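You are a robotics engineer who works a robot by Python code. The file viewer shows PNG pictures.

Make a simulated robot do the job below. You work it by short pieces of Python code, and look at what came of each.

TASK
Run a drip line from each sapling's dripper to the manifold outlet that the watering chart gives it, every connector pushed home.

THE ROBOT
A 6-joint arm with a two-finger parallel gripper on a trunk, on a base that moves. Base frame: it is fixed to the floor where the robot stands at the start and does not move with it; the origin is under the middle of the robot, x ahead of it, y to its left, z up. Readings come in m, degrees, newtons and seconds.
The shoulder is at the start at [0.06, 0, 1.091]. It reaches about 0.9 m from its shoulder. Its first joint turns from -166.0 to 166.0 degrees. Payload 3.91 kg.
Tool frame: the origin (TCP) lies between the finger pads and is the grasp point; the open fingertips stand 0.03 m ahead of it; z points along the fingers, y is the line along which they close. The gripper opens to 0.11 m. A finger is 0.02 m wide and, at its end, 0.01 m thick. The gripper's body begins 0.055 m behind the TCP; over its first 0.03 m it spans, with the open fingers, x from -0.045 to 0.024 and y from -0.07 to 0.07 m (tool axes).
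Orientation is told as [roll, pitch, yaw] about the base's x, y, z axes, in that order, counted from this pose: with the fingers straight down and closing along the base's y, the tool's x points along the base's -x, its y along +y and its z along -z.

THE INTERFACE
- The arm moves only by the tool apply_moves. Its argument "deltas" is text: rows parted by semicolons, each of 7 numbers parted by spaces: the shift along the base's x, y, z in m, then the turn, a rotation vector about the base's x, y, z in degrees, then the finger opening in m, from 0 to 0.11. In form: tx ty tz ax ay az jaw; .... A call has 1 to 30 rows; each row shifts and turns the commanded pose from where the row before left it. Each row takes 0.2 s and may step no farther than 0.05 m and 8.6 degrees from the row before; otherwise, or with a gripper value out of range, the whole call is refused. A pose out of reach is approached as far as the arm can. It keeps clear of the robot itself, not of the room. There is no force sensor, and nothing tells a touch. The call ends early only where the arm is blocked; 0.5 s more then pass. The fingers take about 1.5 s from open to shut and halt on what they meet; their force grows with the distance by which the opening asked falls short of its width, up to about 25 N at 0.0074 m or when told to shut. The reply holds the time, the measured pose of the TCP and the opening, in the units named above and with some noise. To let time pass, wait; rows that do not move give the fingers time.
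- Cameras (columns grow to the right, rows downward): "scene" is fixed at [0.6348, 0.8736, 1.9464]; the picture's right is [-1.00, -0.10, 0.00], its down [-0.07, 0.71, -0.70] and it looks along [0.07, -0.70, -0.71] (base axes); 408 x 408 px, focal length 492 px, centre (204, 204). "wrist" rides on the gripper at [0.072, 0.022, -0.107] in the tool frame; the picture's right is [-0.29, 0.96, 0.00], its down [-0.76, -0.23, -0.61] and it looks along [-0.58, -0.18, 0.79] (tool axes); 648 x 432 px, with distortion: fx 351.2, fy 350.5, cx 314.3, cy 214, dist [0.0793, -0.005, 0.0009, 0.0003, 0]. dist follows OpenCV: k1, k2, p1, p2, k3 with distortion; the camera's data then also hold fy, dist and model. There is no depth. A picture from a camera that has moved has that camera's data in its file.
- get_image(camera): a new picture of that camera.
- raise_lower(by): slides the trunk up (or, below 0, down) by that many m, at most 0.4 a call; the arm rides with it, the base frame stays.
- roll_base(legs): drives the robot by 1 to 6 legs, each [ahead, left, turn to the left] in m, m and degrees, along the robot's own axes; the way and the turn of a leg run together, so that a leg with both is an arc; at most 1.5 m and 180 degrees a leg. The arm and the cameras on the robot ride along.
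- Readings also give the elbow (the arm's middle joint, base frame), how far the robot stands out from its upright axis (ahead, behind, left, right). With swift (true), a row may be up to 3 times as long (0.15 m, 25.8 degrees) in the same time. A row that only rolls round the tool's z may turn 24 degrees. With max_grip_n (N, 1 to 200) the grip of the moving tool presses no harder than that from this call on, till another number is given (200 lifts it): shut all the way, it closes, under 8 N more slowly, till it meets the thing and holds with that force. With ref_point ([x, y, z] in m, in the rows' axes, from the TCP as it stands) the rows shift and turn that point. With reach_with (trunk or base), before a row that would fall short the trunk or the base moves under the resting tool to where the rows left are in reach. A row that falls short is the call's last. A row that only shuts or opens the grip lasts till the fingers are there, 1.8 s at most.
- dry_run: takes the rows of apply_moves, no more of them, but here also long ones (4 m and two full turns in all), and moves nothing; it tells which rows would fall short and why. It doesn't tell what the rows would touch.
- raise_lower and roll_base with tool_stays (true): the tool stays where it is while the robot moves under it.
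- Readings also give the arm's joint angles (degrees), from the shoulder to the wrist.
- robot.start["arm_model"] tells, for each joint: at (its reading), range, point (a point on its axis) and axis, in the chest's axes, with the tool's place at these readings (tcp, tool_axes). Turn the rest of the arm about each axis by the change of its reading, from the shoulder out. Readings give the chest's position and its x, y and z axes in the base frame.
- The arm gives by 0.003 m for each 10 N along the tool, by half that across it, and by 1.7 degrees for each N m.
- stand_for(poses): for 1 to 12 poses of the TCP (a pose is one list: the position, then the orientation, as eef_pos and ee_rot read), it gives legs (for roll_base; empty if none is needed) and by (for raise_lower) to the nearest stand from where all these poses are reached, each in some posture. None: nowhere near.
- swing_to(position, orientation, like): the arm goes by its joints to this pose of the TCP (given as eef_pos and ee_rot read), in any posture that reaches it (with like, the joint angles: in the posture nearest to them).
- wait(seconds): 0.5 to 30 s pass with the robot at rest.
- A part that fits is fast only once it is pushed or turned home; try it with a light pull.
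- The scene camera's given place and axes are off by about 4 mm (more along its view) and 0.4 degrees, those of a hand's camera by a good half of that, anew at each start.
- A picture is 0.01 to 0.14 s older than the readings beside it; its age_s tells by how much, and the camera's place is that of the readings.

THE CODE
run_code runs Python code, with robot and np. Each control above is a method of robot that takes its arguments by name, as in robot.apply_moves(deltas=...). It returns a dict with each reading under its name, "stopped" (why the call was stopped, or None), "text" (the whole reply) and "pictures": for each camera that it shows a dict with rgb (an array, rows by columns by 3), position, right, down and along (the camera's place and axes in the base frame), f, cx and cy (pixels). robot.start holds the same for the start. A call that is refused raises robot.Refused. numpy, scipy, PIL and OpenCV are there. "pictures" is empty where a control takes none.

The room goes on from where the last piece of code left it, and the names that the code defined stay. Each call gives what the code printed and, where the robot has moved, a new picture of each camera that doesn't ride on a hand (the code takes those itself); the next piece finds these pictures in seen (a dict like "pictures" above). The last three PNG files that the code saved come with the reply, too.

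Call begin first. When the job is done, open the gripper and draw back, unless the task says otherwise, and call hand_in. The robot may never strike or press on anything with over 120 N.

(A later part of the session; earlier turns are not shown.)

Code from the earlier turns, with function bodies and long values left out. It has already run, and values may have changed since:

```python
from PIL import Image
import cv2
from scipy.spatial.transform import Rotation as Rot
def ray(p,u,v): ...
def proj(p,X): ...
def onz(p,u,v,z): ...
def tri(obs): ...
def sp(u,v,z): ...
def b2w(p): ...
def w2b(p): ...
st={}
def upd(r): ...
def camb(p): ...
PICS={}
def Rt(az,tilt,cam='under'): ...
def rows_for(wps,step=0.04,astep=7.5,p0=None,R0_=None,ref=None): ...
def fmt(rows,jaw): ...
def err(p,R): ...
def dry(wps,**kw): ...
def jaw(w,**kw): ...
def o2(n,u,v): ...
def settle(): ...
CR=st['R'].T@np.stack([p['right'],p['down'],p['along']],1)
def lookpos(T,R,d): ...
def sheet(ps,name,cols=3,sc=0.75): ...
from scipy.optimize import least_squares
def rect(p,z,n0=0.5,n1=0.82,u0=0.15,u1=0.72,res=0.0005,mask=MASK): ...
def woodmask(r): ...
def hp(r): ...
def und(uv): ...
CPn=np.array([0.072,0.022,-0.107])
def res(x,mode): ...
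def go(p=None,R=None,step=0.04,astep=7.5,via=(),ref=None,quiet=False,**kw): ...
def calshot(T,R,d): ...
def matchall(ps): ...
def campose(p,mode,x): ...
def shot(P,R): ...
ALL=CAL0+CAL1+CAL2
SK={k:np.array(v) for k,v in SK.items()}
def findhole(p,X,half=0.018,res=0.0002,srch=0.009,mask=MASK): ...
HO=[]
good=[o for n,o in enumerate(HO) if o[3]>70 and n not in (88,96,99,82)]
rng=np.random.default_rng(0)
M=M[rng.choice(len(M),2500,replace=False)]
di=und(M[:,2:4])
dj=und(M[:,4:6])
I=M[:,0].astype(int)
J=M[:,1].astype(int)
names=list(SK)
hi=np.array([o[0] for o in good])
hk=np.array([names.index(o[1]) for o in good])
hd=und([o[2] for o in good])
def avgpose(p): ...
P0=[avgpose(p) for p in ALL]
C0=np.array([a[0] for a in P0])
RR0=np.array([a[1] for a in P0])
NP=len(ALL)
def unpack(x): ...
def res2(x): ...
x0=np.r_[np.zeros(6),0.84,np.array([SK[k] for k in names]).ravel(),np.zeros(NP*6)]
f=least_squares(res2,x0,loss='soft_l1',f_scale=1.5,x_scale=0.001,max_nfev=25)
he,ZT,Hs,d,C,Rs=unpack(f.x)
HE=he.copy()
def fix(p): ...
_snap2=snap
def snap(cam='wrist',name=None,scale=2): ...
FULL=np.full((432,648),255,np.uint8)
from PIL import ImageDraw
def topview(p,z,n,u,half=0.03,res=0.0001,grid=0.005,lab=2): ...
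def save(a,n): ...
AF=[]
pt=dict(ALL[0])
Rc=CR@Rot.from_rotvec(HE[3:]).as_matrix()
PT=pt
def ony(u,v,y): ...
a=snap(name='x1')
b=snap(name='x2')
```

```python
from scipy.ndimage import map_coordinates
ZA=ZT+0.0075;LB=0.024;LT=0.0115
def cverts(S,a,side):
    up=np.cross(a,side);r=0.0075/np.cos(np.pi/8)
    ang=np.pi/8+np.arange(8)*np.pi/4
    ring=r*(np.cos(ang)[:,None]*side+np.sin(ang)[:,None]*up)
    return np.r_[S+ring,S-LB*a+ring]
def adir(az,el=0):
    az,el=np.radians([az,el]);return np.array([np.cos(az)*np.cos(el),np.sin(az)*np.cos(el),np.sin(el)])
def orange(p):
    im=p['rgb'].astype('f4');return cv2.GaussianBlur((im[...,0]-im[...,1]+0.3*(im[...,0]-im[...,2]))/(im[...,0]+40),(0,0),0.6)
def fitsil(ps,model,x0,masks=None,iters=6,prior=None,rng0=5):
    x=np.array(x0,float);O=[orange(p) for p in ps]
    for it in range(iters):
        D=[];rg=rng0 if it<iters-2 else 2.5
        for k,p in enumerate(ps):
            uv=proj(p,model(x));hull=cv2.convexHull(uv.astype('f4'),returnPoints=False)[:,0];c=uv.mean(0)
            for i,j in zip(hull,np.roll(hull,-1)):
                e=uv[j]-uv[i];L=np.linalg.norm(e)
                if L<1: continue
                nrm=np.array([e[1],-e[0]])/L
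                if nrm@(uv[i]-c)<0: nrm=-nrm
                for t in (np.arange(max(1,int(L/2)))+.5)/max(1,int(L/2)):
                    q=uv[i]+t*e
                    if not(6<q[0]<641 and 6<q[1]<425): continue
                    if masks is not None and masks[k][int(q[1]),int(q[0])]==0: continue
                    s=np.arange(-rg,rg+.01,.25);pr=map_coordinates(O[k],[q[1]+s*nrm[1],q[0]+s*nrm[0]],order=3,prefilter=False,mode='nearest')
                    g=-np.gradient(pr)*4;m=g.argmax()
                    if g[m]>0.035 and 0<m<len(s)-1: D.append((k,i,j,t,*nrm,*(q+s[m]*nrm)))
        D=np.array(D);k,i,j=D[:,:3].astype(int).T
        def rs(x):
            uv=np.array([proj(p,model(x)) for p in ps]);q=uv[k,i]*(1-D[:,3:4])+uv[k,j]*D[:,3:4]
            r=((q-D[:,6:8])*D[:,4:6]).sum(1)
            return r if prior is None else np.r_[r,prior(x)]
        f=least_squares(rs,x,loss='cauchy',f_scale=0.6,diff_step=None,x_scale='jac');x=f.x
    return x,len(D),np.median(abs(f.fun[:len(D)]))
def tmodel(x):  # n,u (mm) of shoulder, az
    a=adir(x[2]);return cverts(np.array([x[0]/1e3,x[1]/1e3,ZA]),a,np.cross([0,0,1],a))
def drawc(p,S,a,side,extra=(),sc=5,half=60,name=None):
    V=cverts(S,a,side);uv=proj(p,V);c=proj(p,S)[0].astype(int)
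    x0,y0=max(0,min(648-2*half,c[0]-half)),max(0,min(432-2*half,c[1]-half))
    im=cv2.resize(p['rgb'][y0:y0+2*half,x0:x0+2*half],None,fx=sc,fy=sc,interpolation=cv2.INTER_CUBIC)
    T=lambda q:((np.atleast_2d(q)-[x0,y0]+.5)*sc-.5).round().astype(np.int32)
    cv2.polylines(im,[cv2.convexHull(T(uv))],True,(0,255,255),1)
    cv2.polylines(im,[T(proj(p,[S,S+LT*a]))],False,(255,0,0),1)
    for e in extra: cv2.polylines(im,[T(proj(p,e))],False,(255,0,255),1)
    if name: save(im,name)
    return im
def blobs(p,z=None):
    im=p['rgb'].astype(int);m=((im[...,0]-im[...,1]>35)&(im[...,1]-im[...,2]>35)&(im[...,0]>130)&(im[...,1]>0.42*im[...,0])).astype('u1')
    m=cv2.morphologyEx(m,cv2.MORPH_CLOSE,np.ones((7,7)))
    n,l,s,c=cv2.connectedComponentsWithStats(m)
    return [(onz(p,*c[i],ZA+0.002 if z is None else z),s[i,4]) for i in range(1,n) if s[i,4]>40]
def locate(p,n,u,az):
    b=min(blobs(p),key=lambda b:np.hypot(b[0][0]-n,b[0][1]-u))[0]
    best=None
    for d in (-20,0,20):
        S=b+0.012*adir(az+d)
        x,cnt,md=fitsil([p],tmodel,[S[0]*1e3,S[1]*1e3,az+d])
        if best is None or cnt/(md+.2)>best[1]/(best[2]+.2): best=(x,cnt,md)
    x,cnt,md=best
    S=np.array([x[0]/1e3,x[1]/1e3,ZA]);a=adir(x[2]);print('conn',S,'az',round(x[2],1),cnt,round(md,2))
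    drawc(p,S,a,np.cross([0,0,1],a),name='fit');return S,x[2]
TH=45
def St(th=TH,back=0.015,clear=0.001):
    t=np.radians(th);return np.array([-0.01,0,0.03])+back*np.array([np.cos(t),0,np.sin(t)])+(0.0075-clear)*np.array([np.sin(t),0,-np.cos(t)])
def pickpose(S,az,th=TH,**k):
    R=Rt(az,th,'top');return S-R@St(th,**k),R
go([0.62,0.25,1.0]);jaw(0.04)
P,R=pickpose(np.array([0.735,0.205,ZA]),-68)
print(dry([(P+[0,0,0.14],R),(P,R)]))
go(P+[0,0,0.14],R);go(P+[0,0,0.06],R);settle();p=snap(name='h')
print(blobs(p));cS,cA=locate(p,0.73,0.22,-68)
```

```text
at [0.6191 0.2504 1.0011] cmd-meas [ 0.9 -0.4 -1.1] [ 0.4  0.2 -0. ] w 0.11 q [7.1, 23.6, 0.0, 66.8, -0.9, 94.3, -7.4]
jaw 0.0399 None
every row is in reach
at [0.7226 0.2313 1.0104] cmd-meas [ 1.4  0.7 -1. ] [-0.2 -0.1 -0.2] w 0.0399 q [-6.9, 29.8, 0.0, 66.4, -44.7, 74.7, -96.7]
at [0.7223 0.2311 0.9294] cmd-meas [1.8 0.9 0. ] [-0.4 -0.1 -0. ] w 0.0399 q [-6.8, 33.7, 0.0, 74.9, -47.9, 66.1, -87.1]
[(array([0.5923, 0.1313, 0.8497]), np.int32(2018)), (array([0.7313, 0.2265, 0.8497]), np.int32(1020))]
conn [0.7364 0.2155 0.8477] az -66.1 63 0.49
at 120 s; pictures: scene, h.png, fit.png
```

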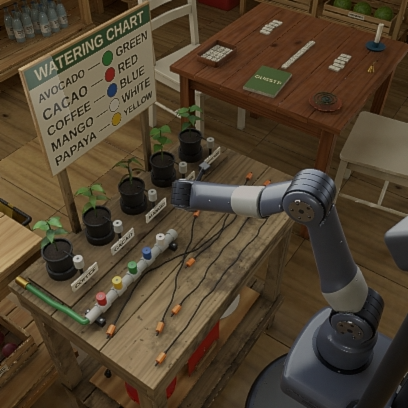

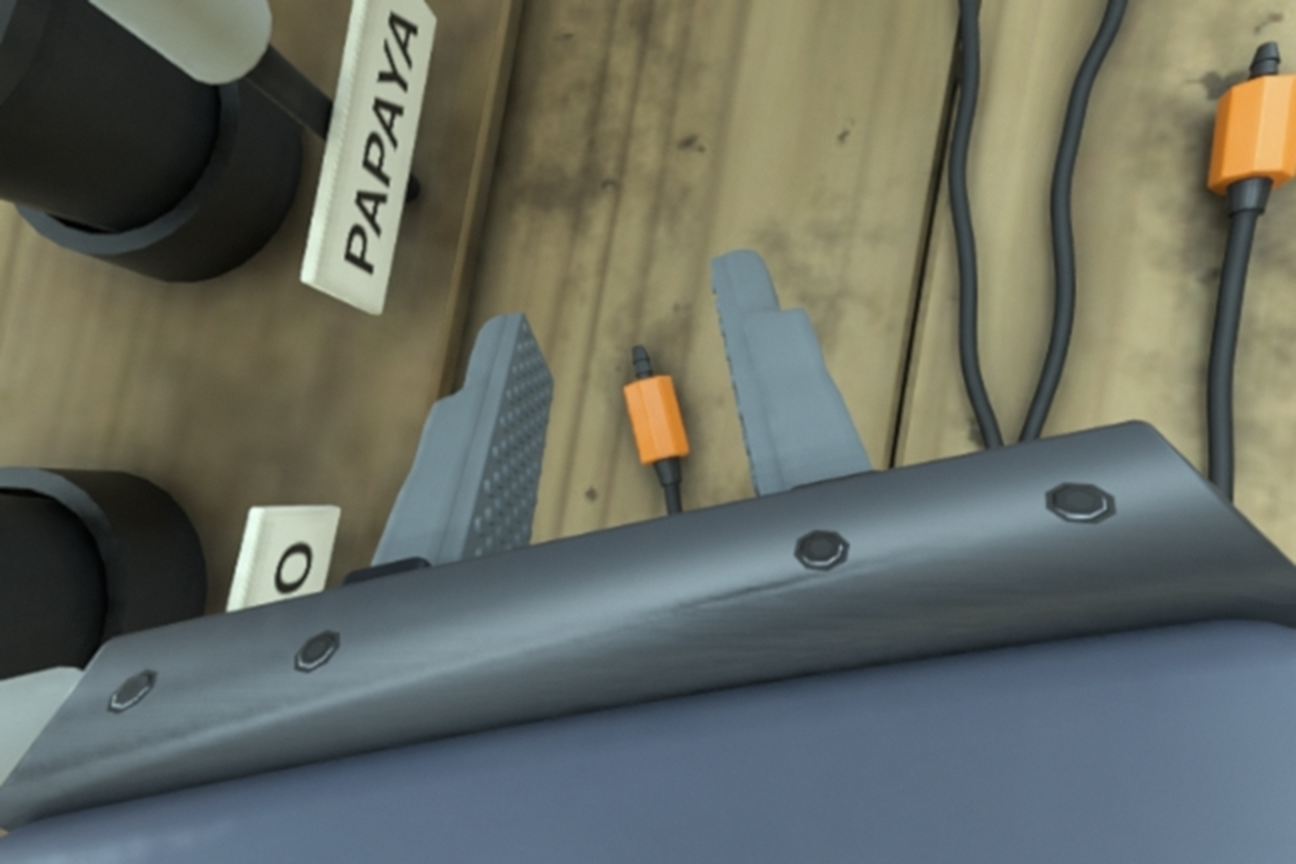

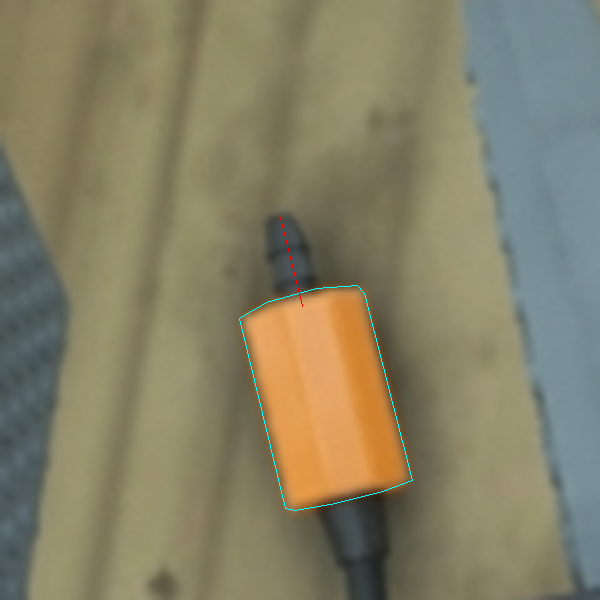

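```python
def est():
    settle();return snap()
def servo(P,R,n=2,tol=0.0005,step=0.02,quiet=False):
    # place the estimated TCP at P,R
    p=st.get('last')
    for i in range(n+1):
        if i==0:
            if 'off' not in st: p=est();st['off']=(st['cp']-p['ep'],p['eR'].T@st['cR'])
        ok=go(np.array(P)+st['off'][0],R@st['off'][1],step=step,quiet=True);p=est()
        if not ok: st.pop('off');return p
        st['off']=(st['cp']-p['ep'],p['eR'].T@st['cR'])
        e=np.array(P)-p['ep'];ea=np.degrees(Rot.from_matrix(R@p['eR'].T).as_rotvec())
        if np.linalg.norm(e)<tol and np.linalg.norm(ea)<0.5: break
    if not quiet: print('servo',i,'ep',p['ep'],'err mm',(e*1e3).round(1),ea.round(1),'w',st['w'],st['q'])
    return p
def show(p,name,sc=2):
    PICS[name]=p;save(cv2.resize(p['rgb'],None,fx=sc,fy=sc,interpolation=cv2.INTER_CUBIC),name)
P,R=pickpose(cS,cA,40)
p=servo(P+[0,0,0.02],R,n=1)
cS,cA=locate(p,0.73,0.22,cA);show(p,'h')
sc=snap('scene');save(cv2.resize(sc['rgb'][130:290,110:270],None,fx=6,fy=6,interpolation=cv2.INTER_CUBIC),'sc')
```

```text
servo 1 ep [0.7254 0.2391 0.891 ] err mm [ 0.3  0.7 -0.5] [-0.2  0.1 -0.4] w 0.0399 [-6.1, 35.8, 0.0, 76.6, -43.8, 61.1, -88.6]
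conn [0.7363 0.215  0.8477] az -66.2 75 0.44
at 123 s; pictures: scene, fit.png, h.png, sc.png
```

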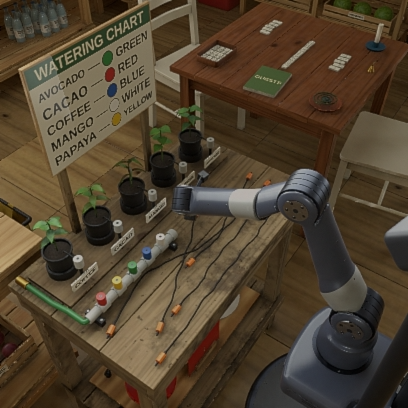

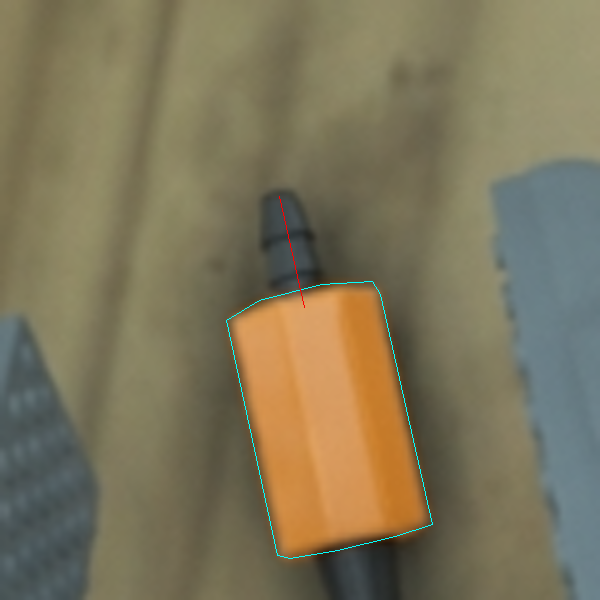

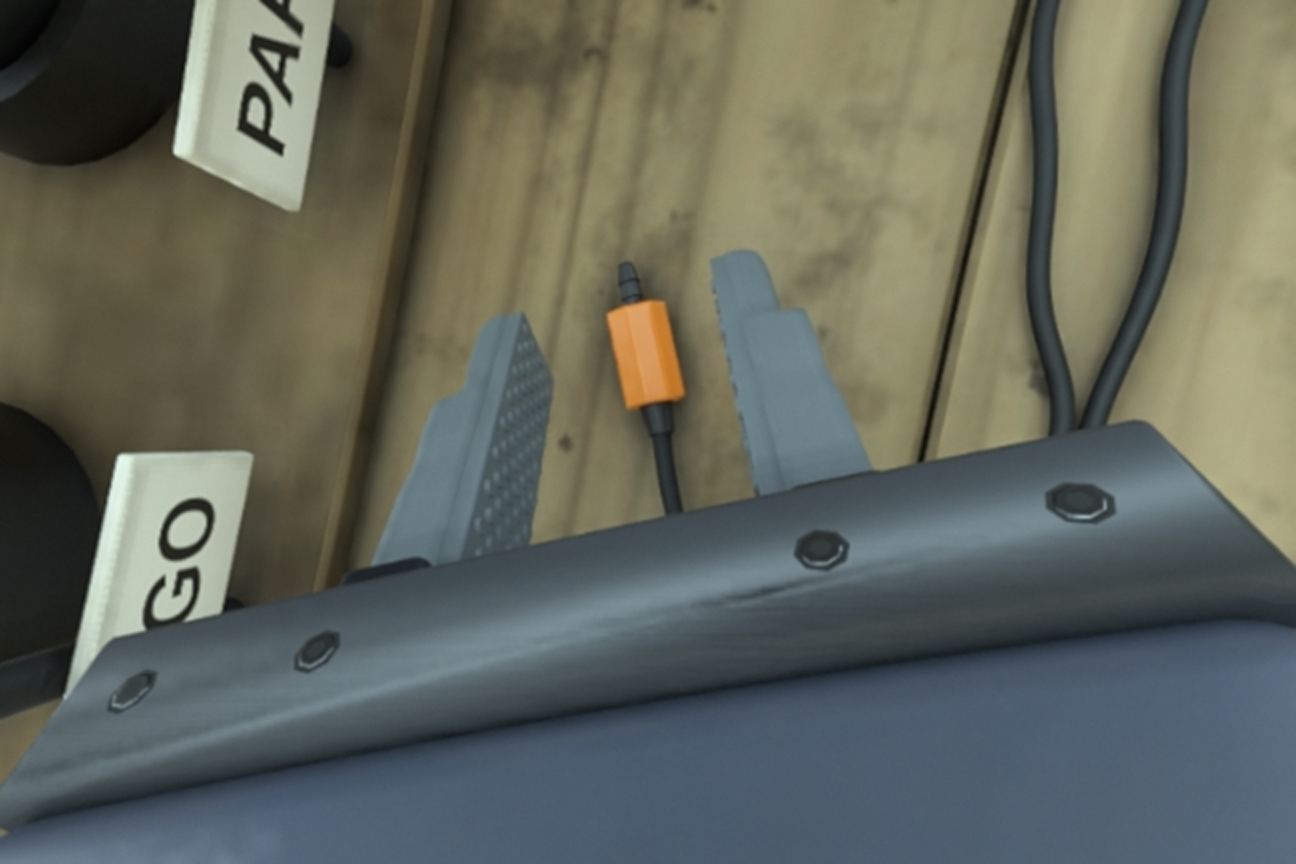

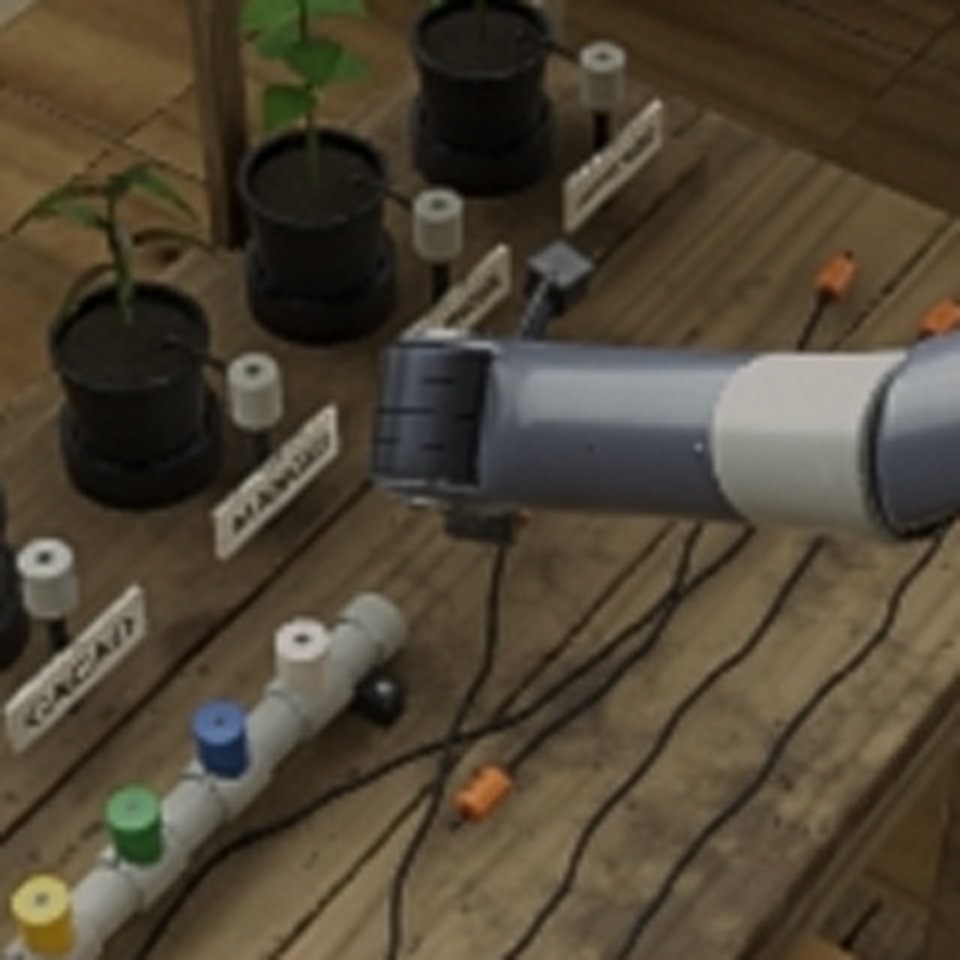

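```python
P,R=pickpose(cS,cA,40)
p=servo(P,R,n=1,step=0.01)
cS,cA=locate(p,0.73,0.22,cA)
print('in tool',p['eR'].T@(cS-p['ep']),St(40))
jaw(0.0);p=est();show(p,'h')
cS2,cA2=locate(p,0.73,0.22,cA)
print('in tool',p['eR'].T@(cS2-p['ep']),p['eR'].T@adir(cA2),p['ep'],st['w'])
```

```text
servo 1 ep [0.7256 0.2399 0.8709] err mm [-0.1 -0.5 -0.3] [0.3 0.2 0. ] w 0.0399 [-6.4, 37.6, 0.0, 77.8, -45.5, 59.6, -85.3]
conn [0.7366 0.2147 0.8477] az -66.2 86 0.24
in tool [0.0059 0.0002 0.0354] [0.0057 0.     0.0347]
jaw 0.0142 None
conn [0.7367 0.2149 0.8477] az -66.4 56 0.23
in tool [0.0055 0.0002 0.0358] [0.761  0.0014 0.6488] [0.7258 0.2401 0.8714] 0.0142
at 127 s; pictures: scene, h.png, fit.png
```

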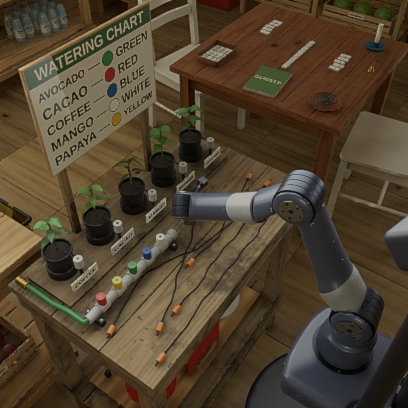

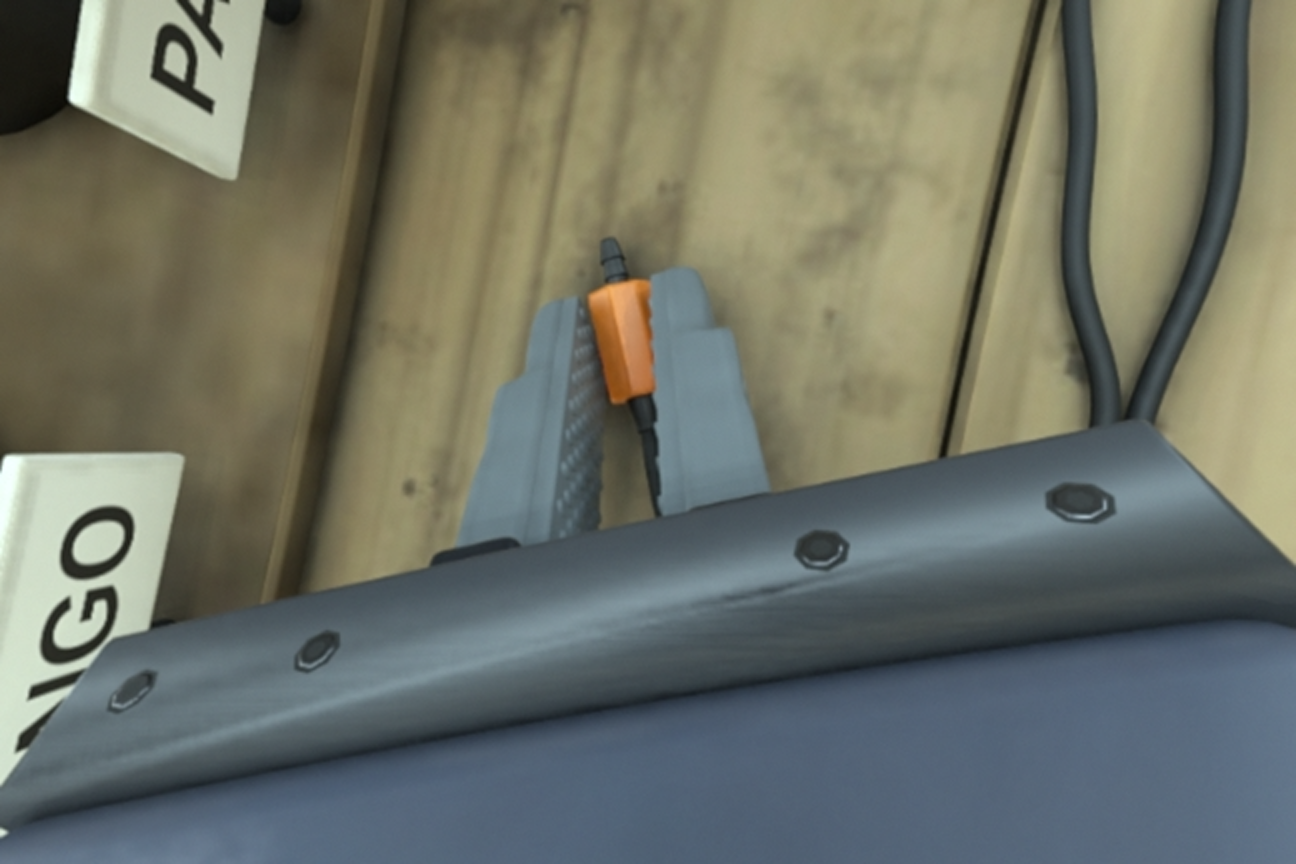

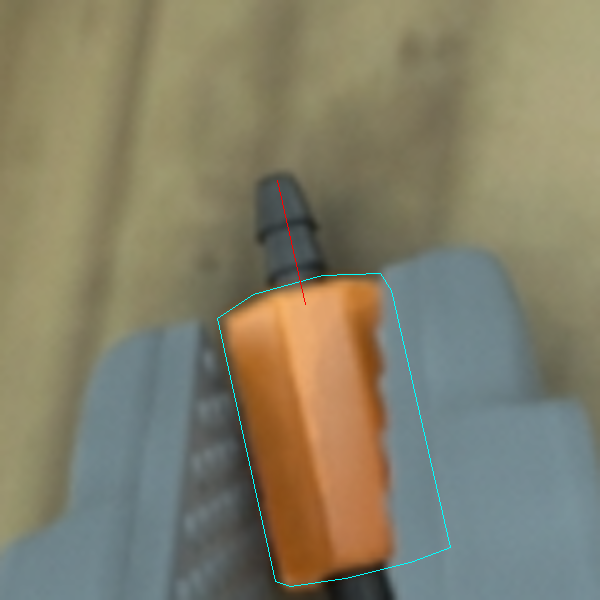

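```python
def sethand(p,S,a):
    st['hS']=p['eR'].T@(S-p['ep']);a=p['eR'].T@a;a[1]=0;st['ha']=a/np.linalg.norm(a);st['href']=p
    print('hand',st['hS'],'th',np.degrees(np.arctan2(st['ha'][2],st['ha'][0])).round(1))
def handview(p,name='fit',extra=(),sc=6,half=60):
    S=p['ep']+p['eR']@st['hS'];a=p['eR']@st['ha']
    return drawc(p,S,a,p['eR'][:,1],extra=extra,name=name,sc=sc,half=half)
def circ(X,r,n=24): t=np.linspace(0,2*np.pi,n);return X+r*np.c_[np.cos(t),np.sin(t),0*t]
def scn(name='sc',box=(130,400,10,320),sc=4):
    s=snap('scene');save(cv2.resize(s['rgb'][box[0]:box[1],box[2]:box[3]],None,fx=sc,fy=sc,interpolation=cv2.INTER_CUBIC),name);return s
def inspose(X,az=0,h=0.0):
    th=np.degrees(np.arctan2(st['ha'][2],st['ha'][0]));R=Rt(az,90-th)
    return np.array(X)+[0,0,h]-R@st['hS'],R
def path(p0,p1,a0,a1,n=8):
    return [(np.array(p0)+(np.array(p1)-p0)*i/n,Rt(a0[0]+(a1[0]-a0[0])*i/n,a0[1]+(a1[1]-a0[1])*i/n)) for i in range(1,n+1)]
sethand(p,cS2,adir(cA2))
go(st['cp']+[-0.02,0.03,0.10],step=0.015)
p=est();i1=handview(p,None)
W=path(st['cp'],[0.66,0.40,0.99],(113.6,-40),(0,49.5))
print(dry(W))
go(*W[3],via=W[:3],step=0.02,astep=5);scn('sc0')
go(*W[-1],via=W[4:-1],step=0.02,astep=5)
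p=est();i2=handview(p,None);save(np.hstack([i1,i2]),'fit');scn();
```

```text
hand [0.0055 0.0002 0.0358] th 40.5
at [0.7057 0.2708 0.9719] cmd-meas [ 1.3  0.1 -1.7] [-0.1  0.3 -0.2] w 0.0142 q [-10.2, 29.0, 0.0, 72.5, -41.2, 72.3, -92.9]
every row is in reach
at [0.6835 0.3333 0.9814] cmd-meas [-0.   2.1 -1.3] [0.2 0.4 0. ] w 0.0142 q [-1.6, 29.2, 0.0, 62.4, 3.7, 85.3, -55.6]
at [0.6595 0.3973 0.9923] cmd-meas [ 0.5  2.7 -2.3] [0.3 0.  0.4] w 0.0142 q [-16.1, 7.9, 0.0, 100.2, -29.0, 26.5, 36.9]
at 139 s; pictures: scene, sc0.png, fit.png, sc.png
```

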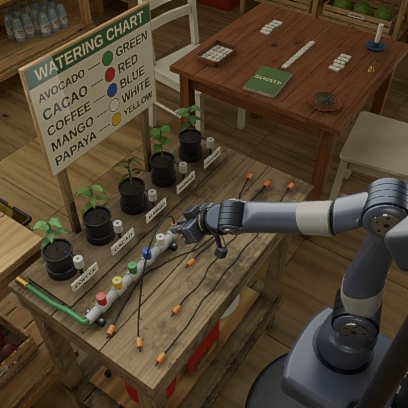

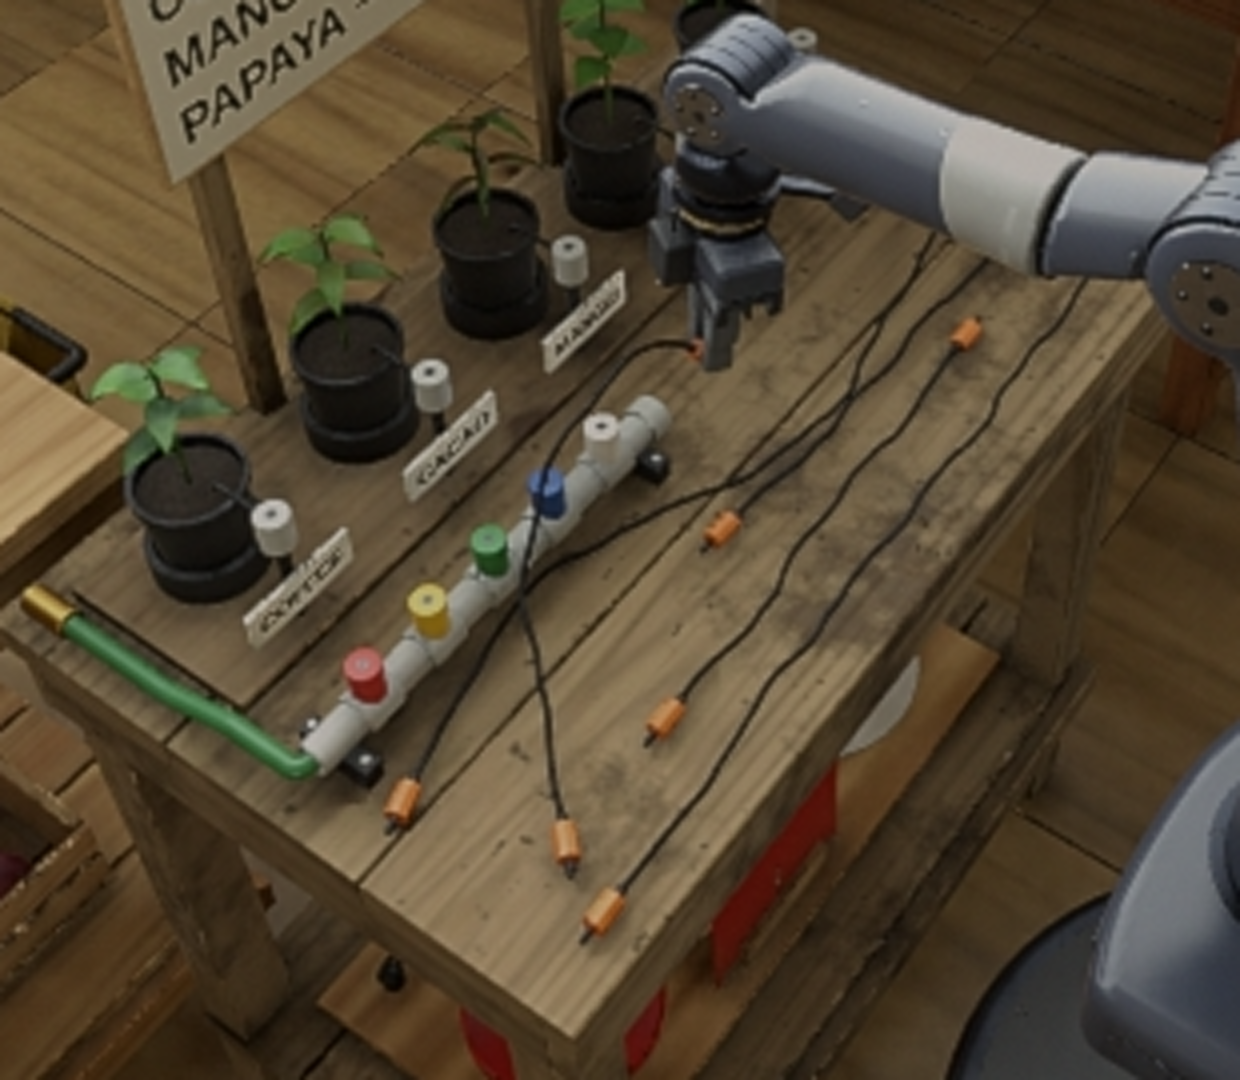

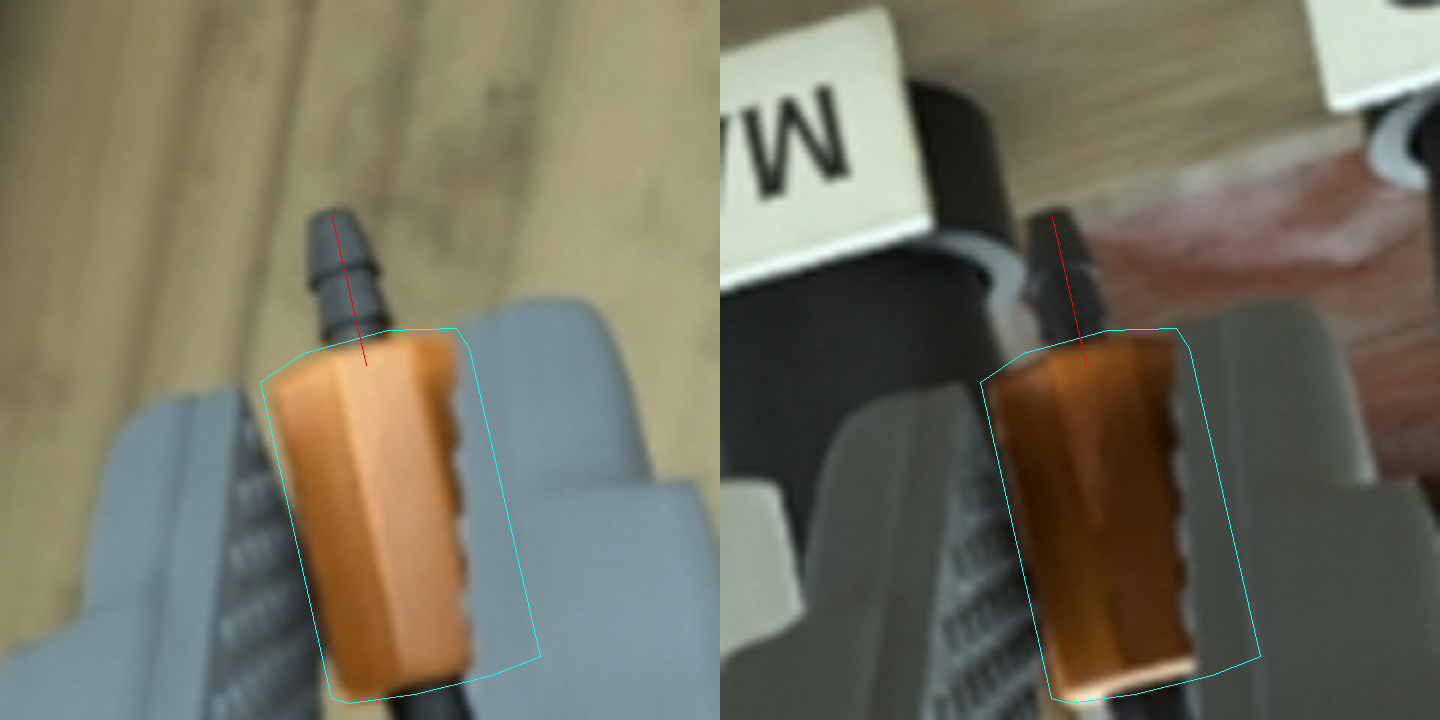

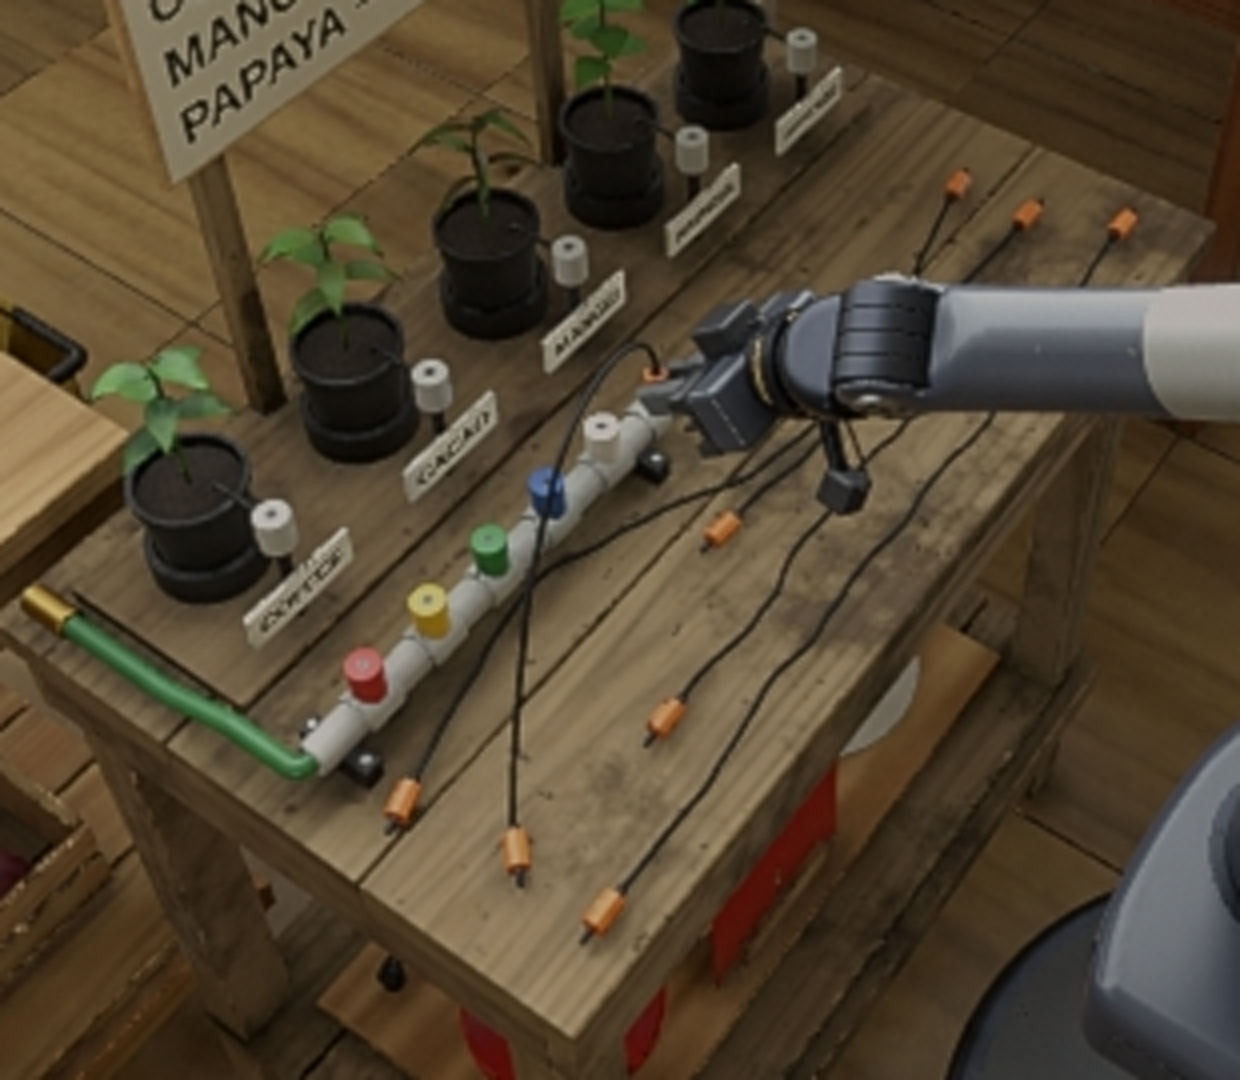

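```python
def aimview(p,X,name='fit',sc=7):
    return handview(p,name,extra=[circ(X,0.012),circ(X,0.0035),np.array([X,X+[0,0,0.02]])],sc=sc)
X=SK['blu']
P,R=inspose(X,0,0.045)
go(P,R,step=0.015,astep=4)
P,R=inspose(X,0,0.018)
p=servo(P,R,step=0.01)
aimview(p,X);show(p,'h');scn();
print('shoulder',p['ep']+p['eR']@st['hS']-X,p['eR']@st['ha'])
```

```text
at [0.7068 0.4622 0.9843] cmd-meas [-0.9  1.5 -1.7] [0.1 0.5 0.5] w 0.0142 q [-23.2, 17.9, 0.0, 89.9, -37.4, 30.1, 49.0]
servo 2 ep [0.7061 0.4639 0.9555] err mm [-0.2 -0.1  0.1] [-0.2 -0.2 -0. ] w 0.0142 [-23.2, 20.1, 0.0, 92.2, -41.4, 26.4, 53.8]
shoulder [0.0002 0.0002 0.0178] [-0.0027  0.0033 -1.    ]
at 147 s; pictures: scene, fit.png, h.png, sc.png
```

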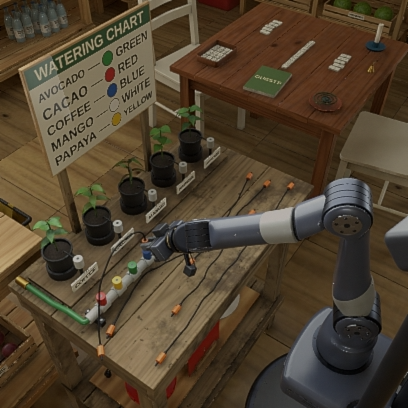

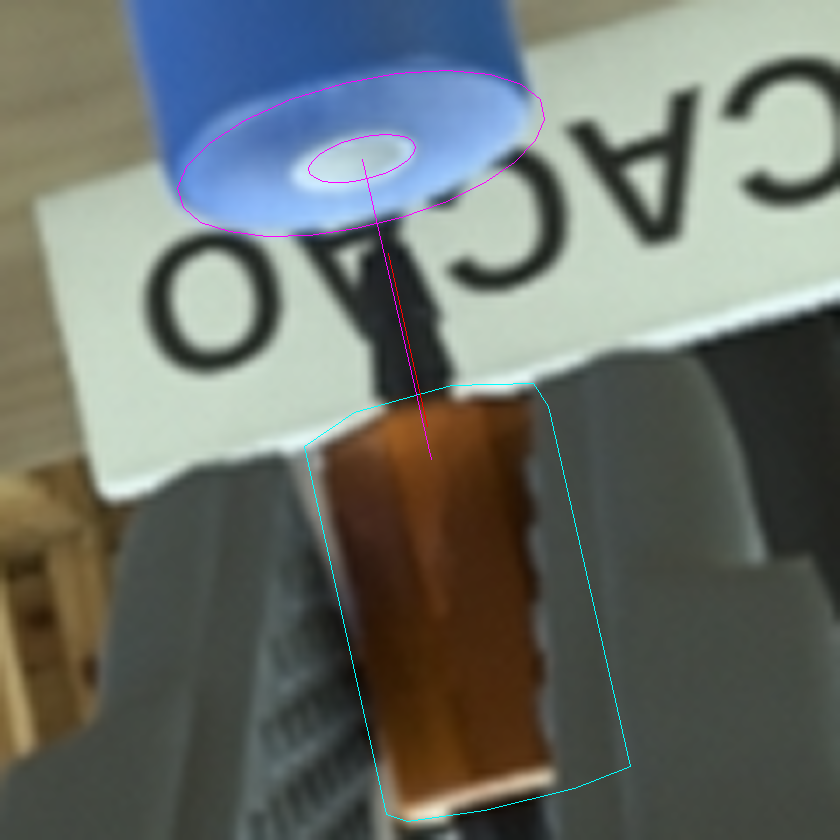

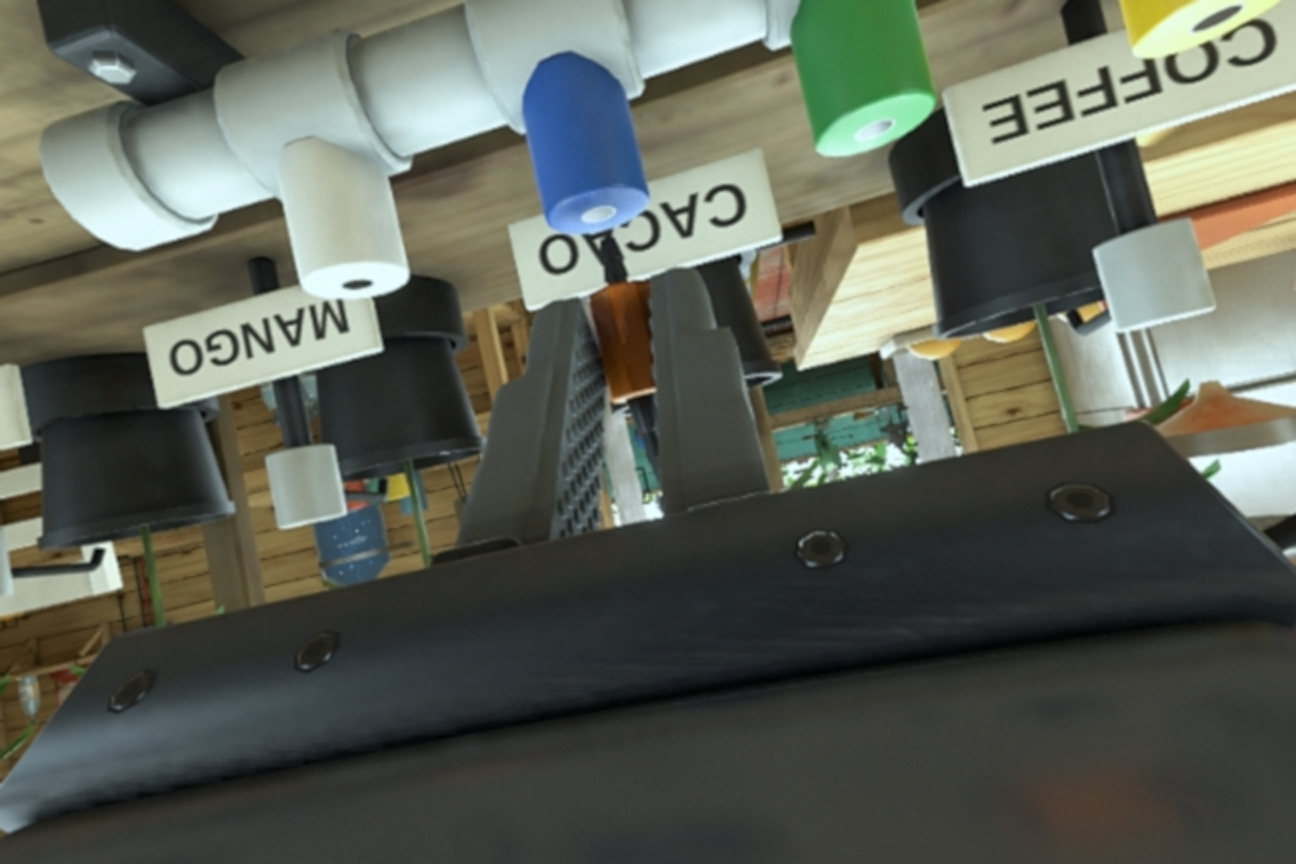

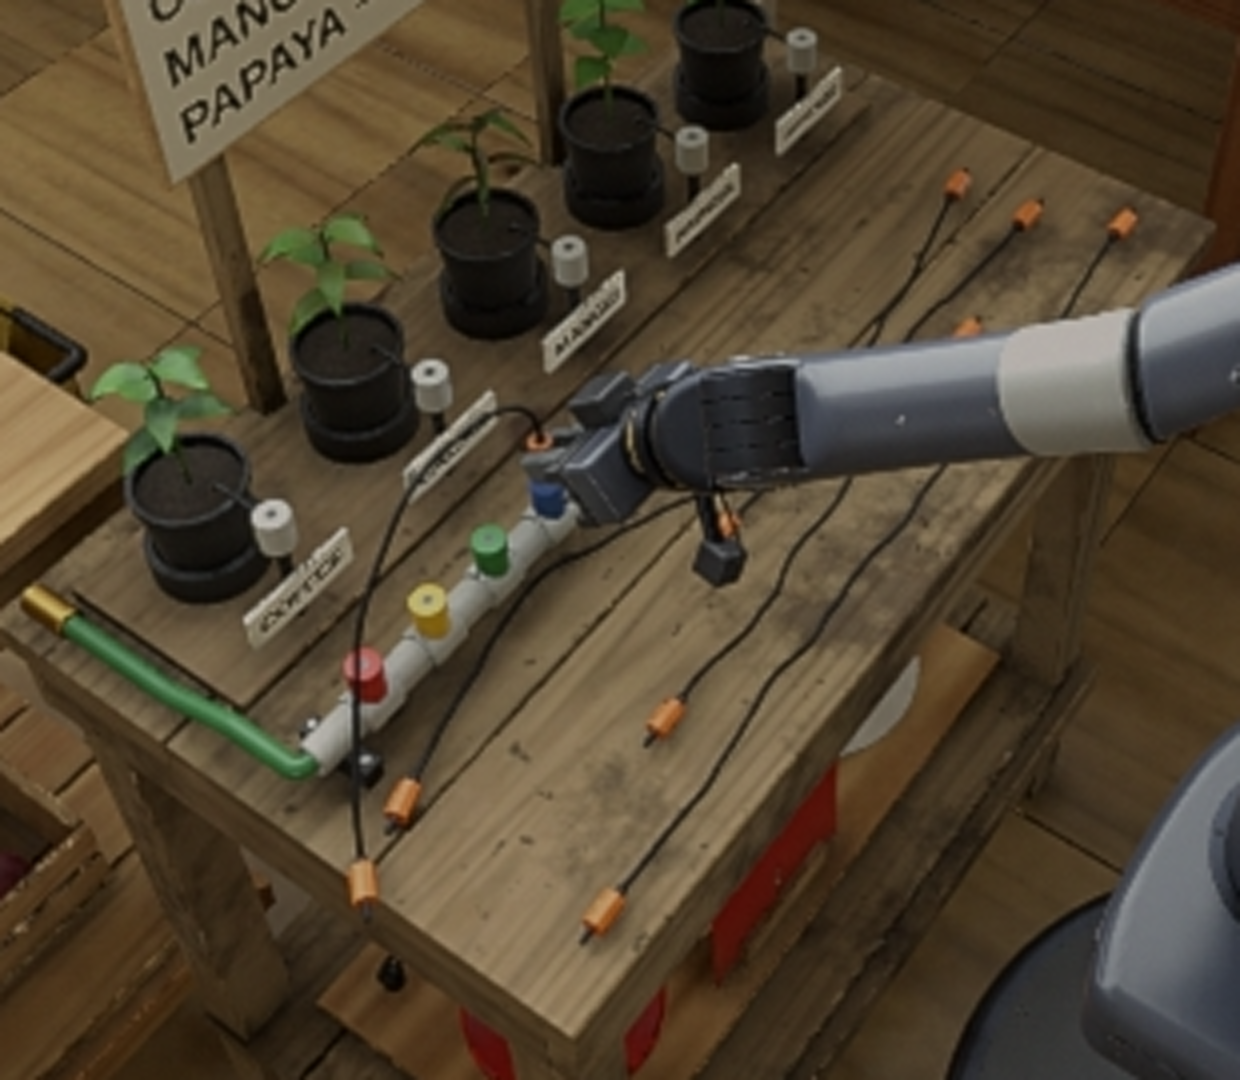

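```python
def push(X,dzs,name='fit'):
    ims=[]
    for dz in dzs:
        go(st['cp']+[0,0,-dz],step=0.003,quiet=True);p=est()
        print('cmd h %.1f'%((st['cp']-st['off'][0]+p['eR']@st['hS']-X)[2]*1e3),'shoulder',((p['ep']+p['eR']@st['hS']-X)*1e3).round(1),'axis',(p['eR']@st['ha']).round(3),'w',st['w'])
        ims.append(handview(p,None,extra=[circ(X,0.012)],sc=5,half=50))
    save(np.hstack(ims),name);return p
p=push(X,[0.006,0.003,0.003])
```

```text
cmd h 11.8 shoulder [-0.4  1.1 11.1] axis [-0.002  0.004 -1.   ] w 0.0142
cmd h 9.1 shoulder [0.  0.1 8.6] axis [ 0.008 -0.002 -1.   ] w 0.0142
cmd h 6.1 shoulder [0.8 0.1 6.9] axis [ 0.01  -0.001 -1.   ] w 0.0142
at 151 s; pictures: scene, fit.png
```

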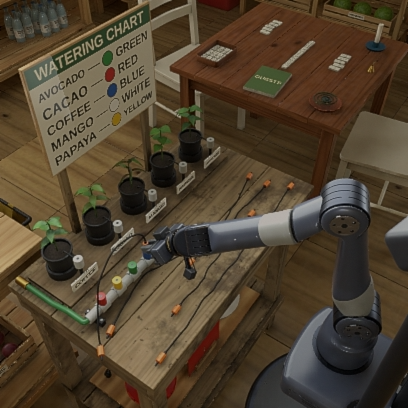

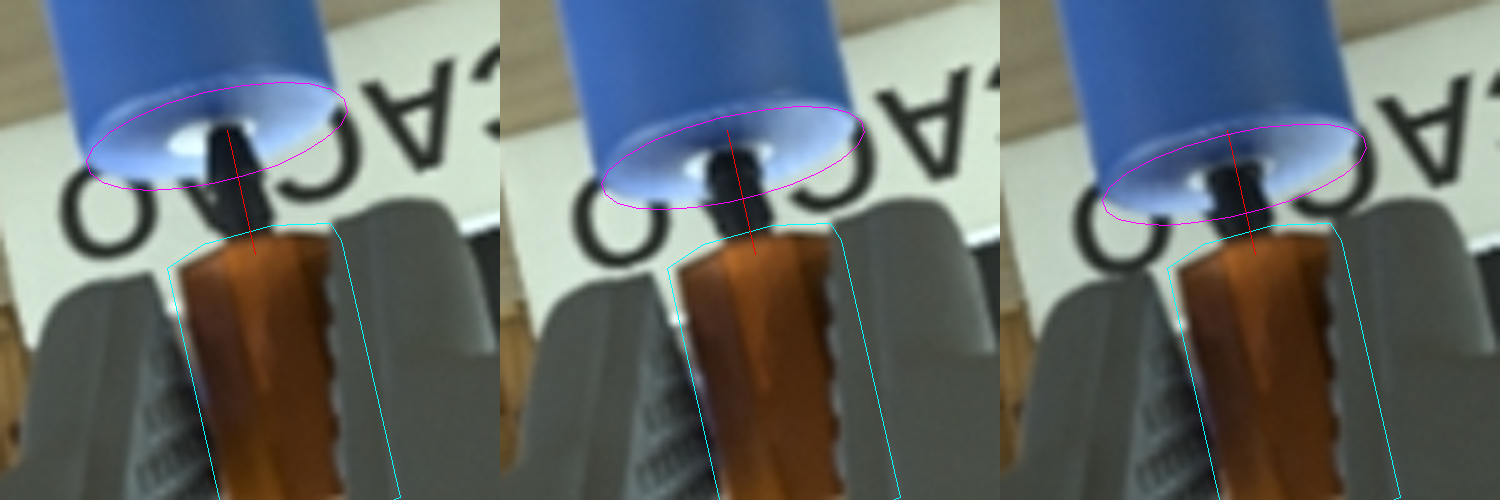

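```python
p=push(X,[0.003,0.003,0.002])
```

```text
cmd h 3.1 shoulder [0.7 0.7 5.2] axis [ 0.01 -0.   -1.  ] w 0.0142
cmd h 0.2 shoulder [0.7 0.2 4.1] axis [ 0.015  0.    -1.   ] w 0.0142
cmd h -1.7 shoulder [0.4 0.4 3.6] axis [ 0.018 -0.001 -1.   ] w 0.0142
at 154 s; pictures: scene, fit.png
```

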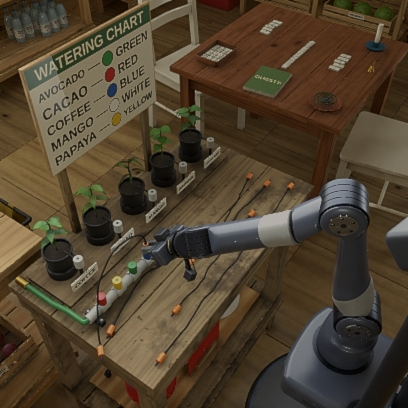

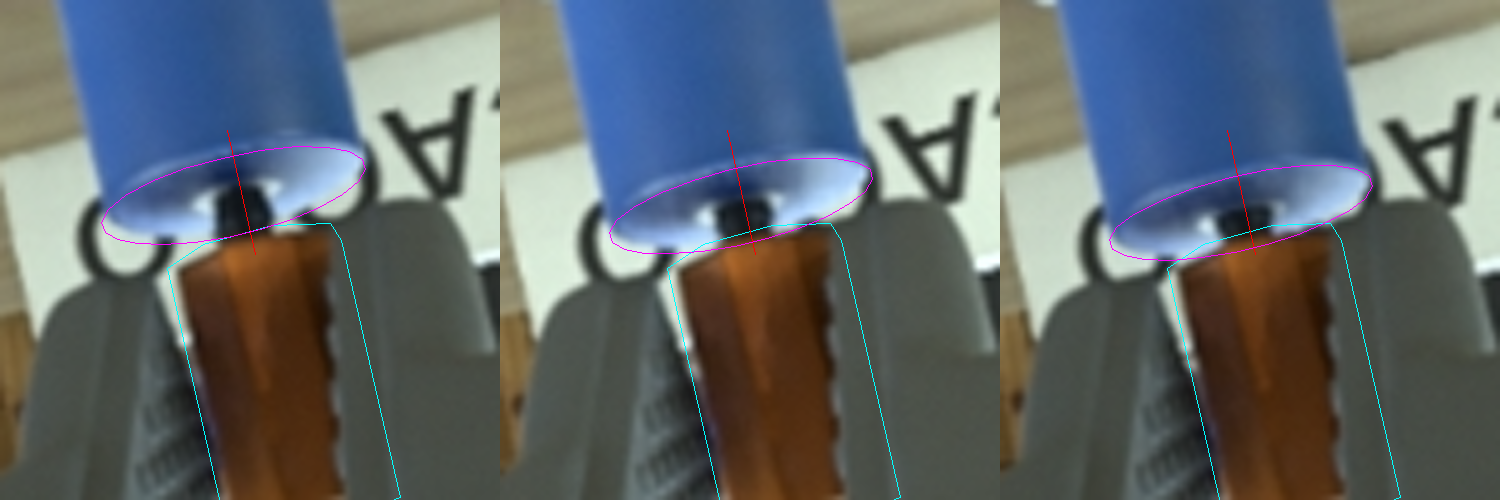

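```python
p=push(X,[0.0015,0.0015,0.0015])
```

```text
cmd h -3.3 shoulder [ 0.8  0.2 -0.4] axis [ 0.015 -0.001 -1.   ] w 0.0142
cmd h -4.8 shoulder [ 0.1 -0.3 -0.7] axis [ 0.016  0.    -1.   ] w 0.0142
cmd h -6.2 shoulder [ 0.1  0.2 -0.6] axis [ 0.017 -0.    -1.   ] w 0.0142
at 157 s; pictures: scene, fit.png
```

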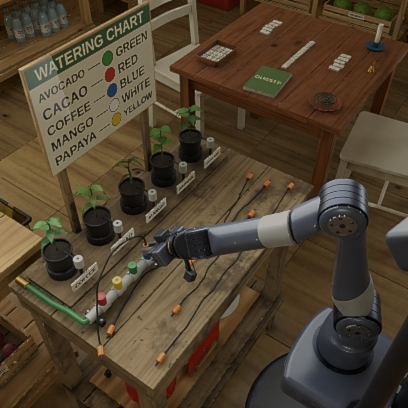

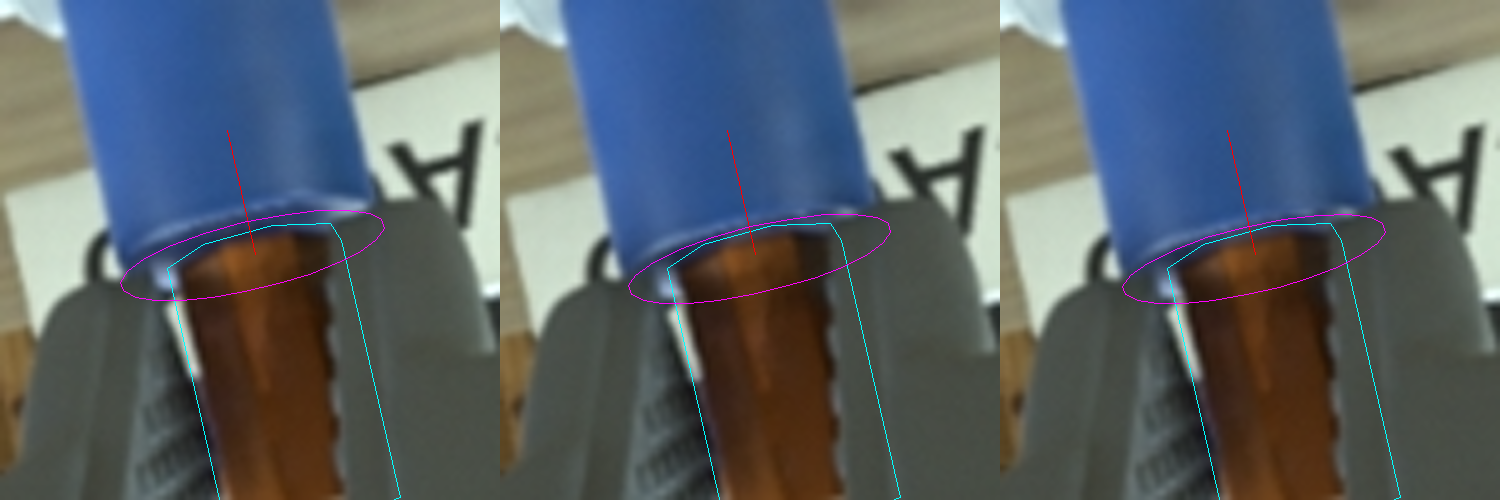

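```python
p=push(X,[-0.0055,-0.002,0.003])
jaw(0.035);p=est();i1=handview(p,None,extra=[circ(X,0.012)])
go(st['cp']+[-0.05,-0.01,0.02],step=0.015);p=est();show(p,'h');scn();
```

```text
cmd h -0.9 shoulder [ 0.2 -0.3 -1.4] axis [ 0.008 -0.001 -1.   ] w 0.0142
cmd h 1.0 shoulder [-0.2 -0.4 -0.3] axis [ 0.004 -0.    -1.   ] w 0.0142
cmd h -1.9 shoulder [ 0.4  0.4 -0.9] axis [ 0.009 -0.002 -1.   ] w 0.0142
jaw 0.0352 None
at [0.6552 0.4557 0.956 ] cmd-meas [ 1.5  1.2 -1.6] [0.2 0.5 0.5] w 0.0352 q [-25.3, 13.0, 0.0, 101.4, -47.8, 26.3, 61.6]
at 163 s; pictures: scene, fit.png, h.png, sc.png
```

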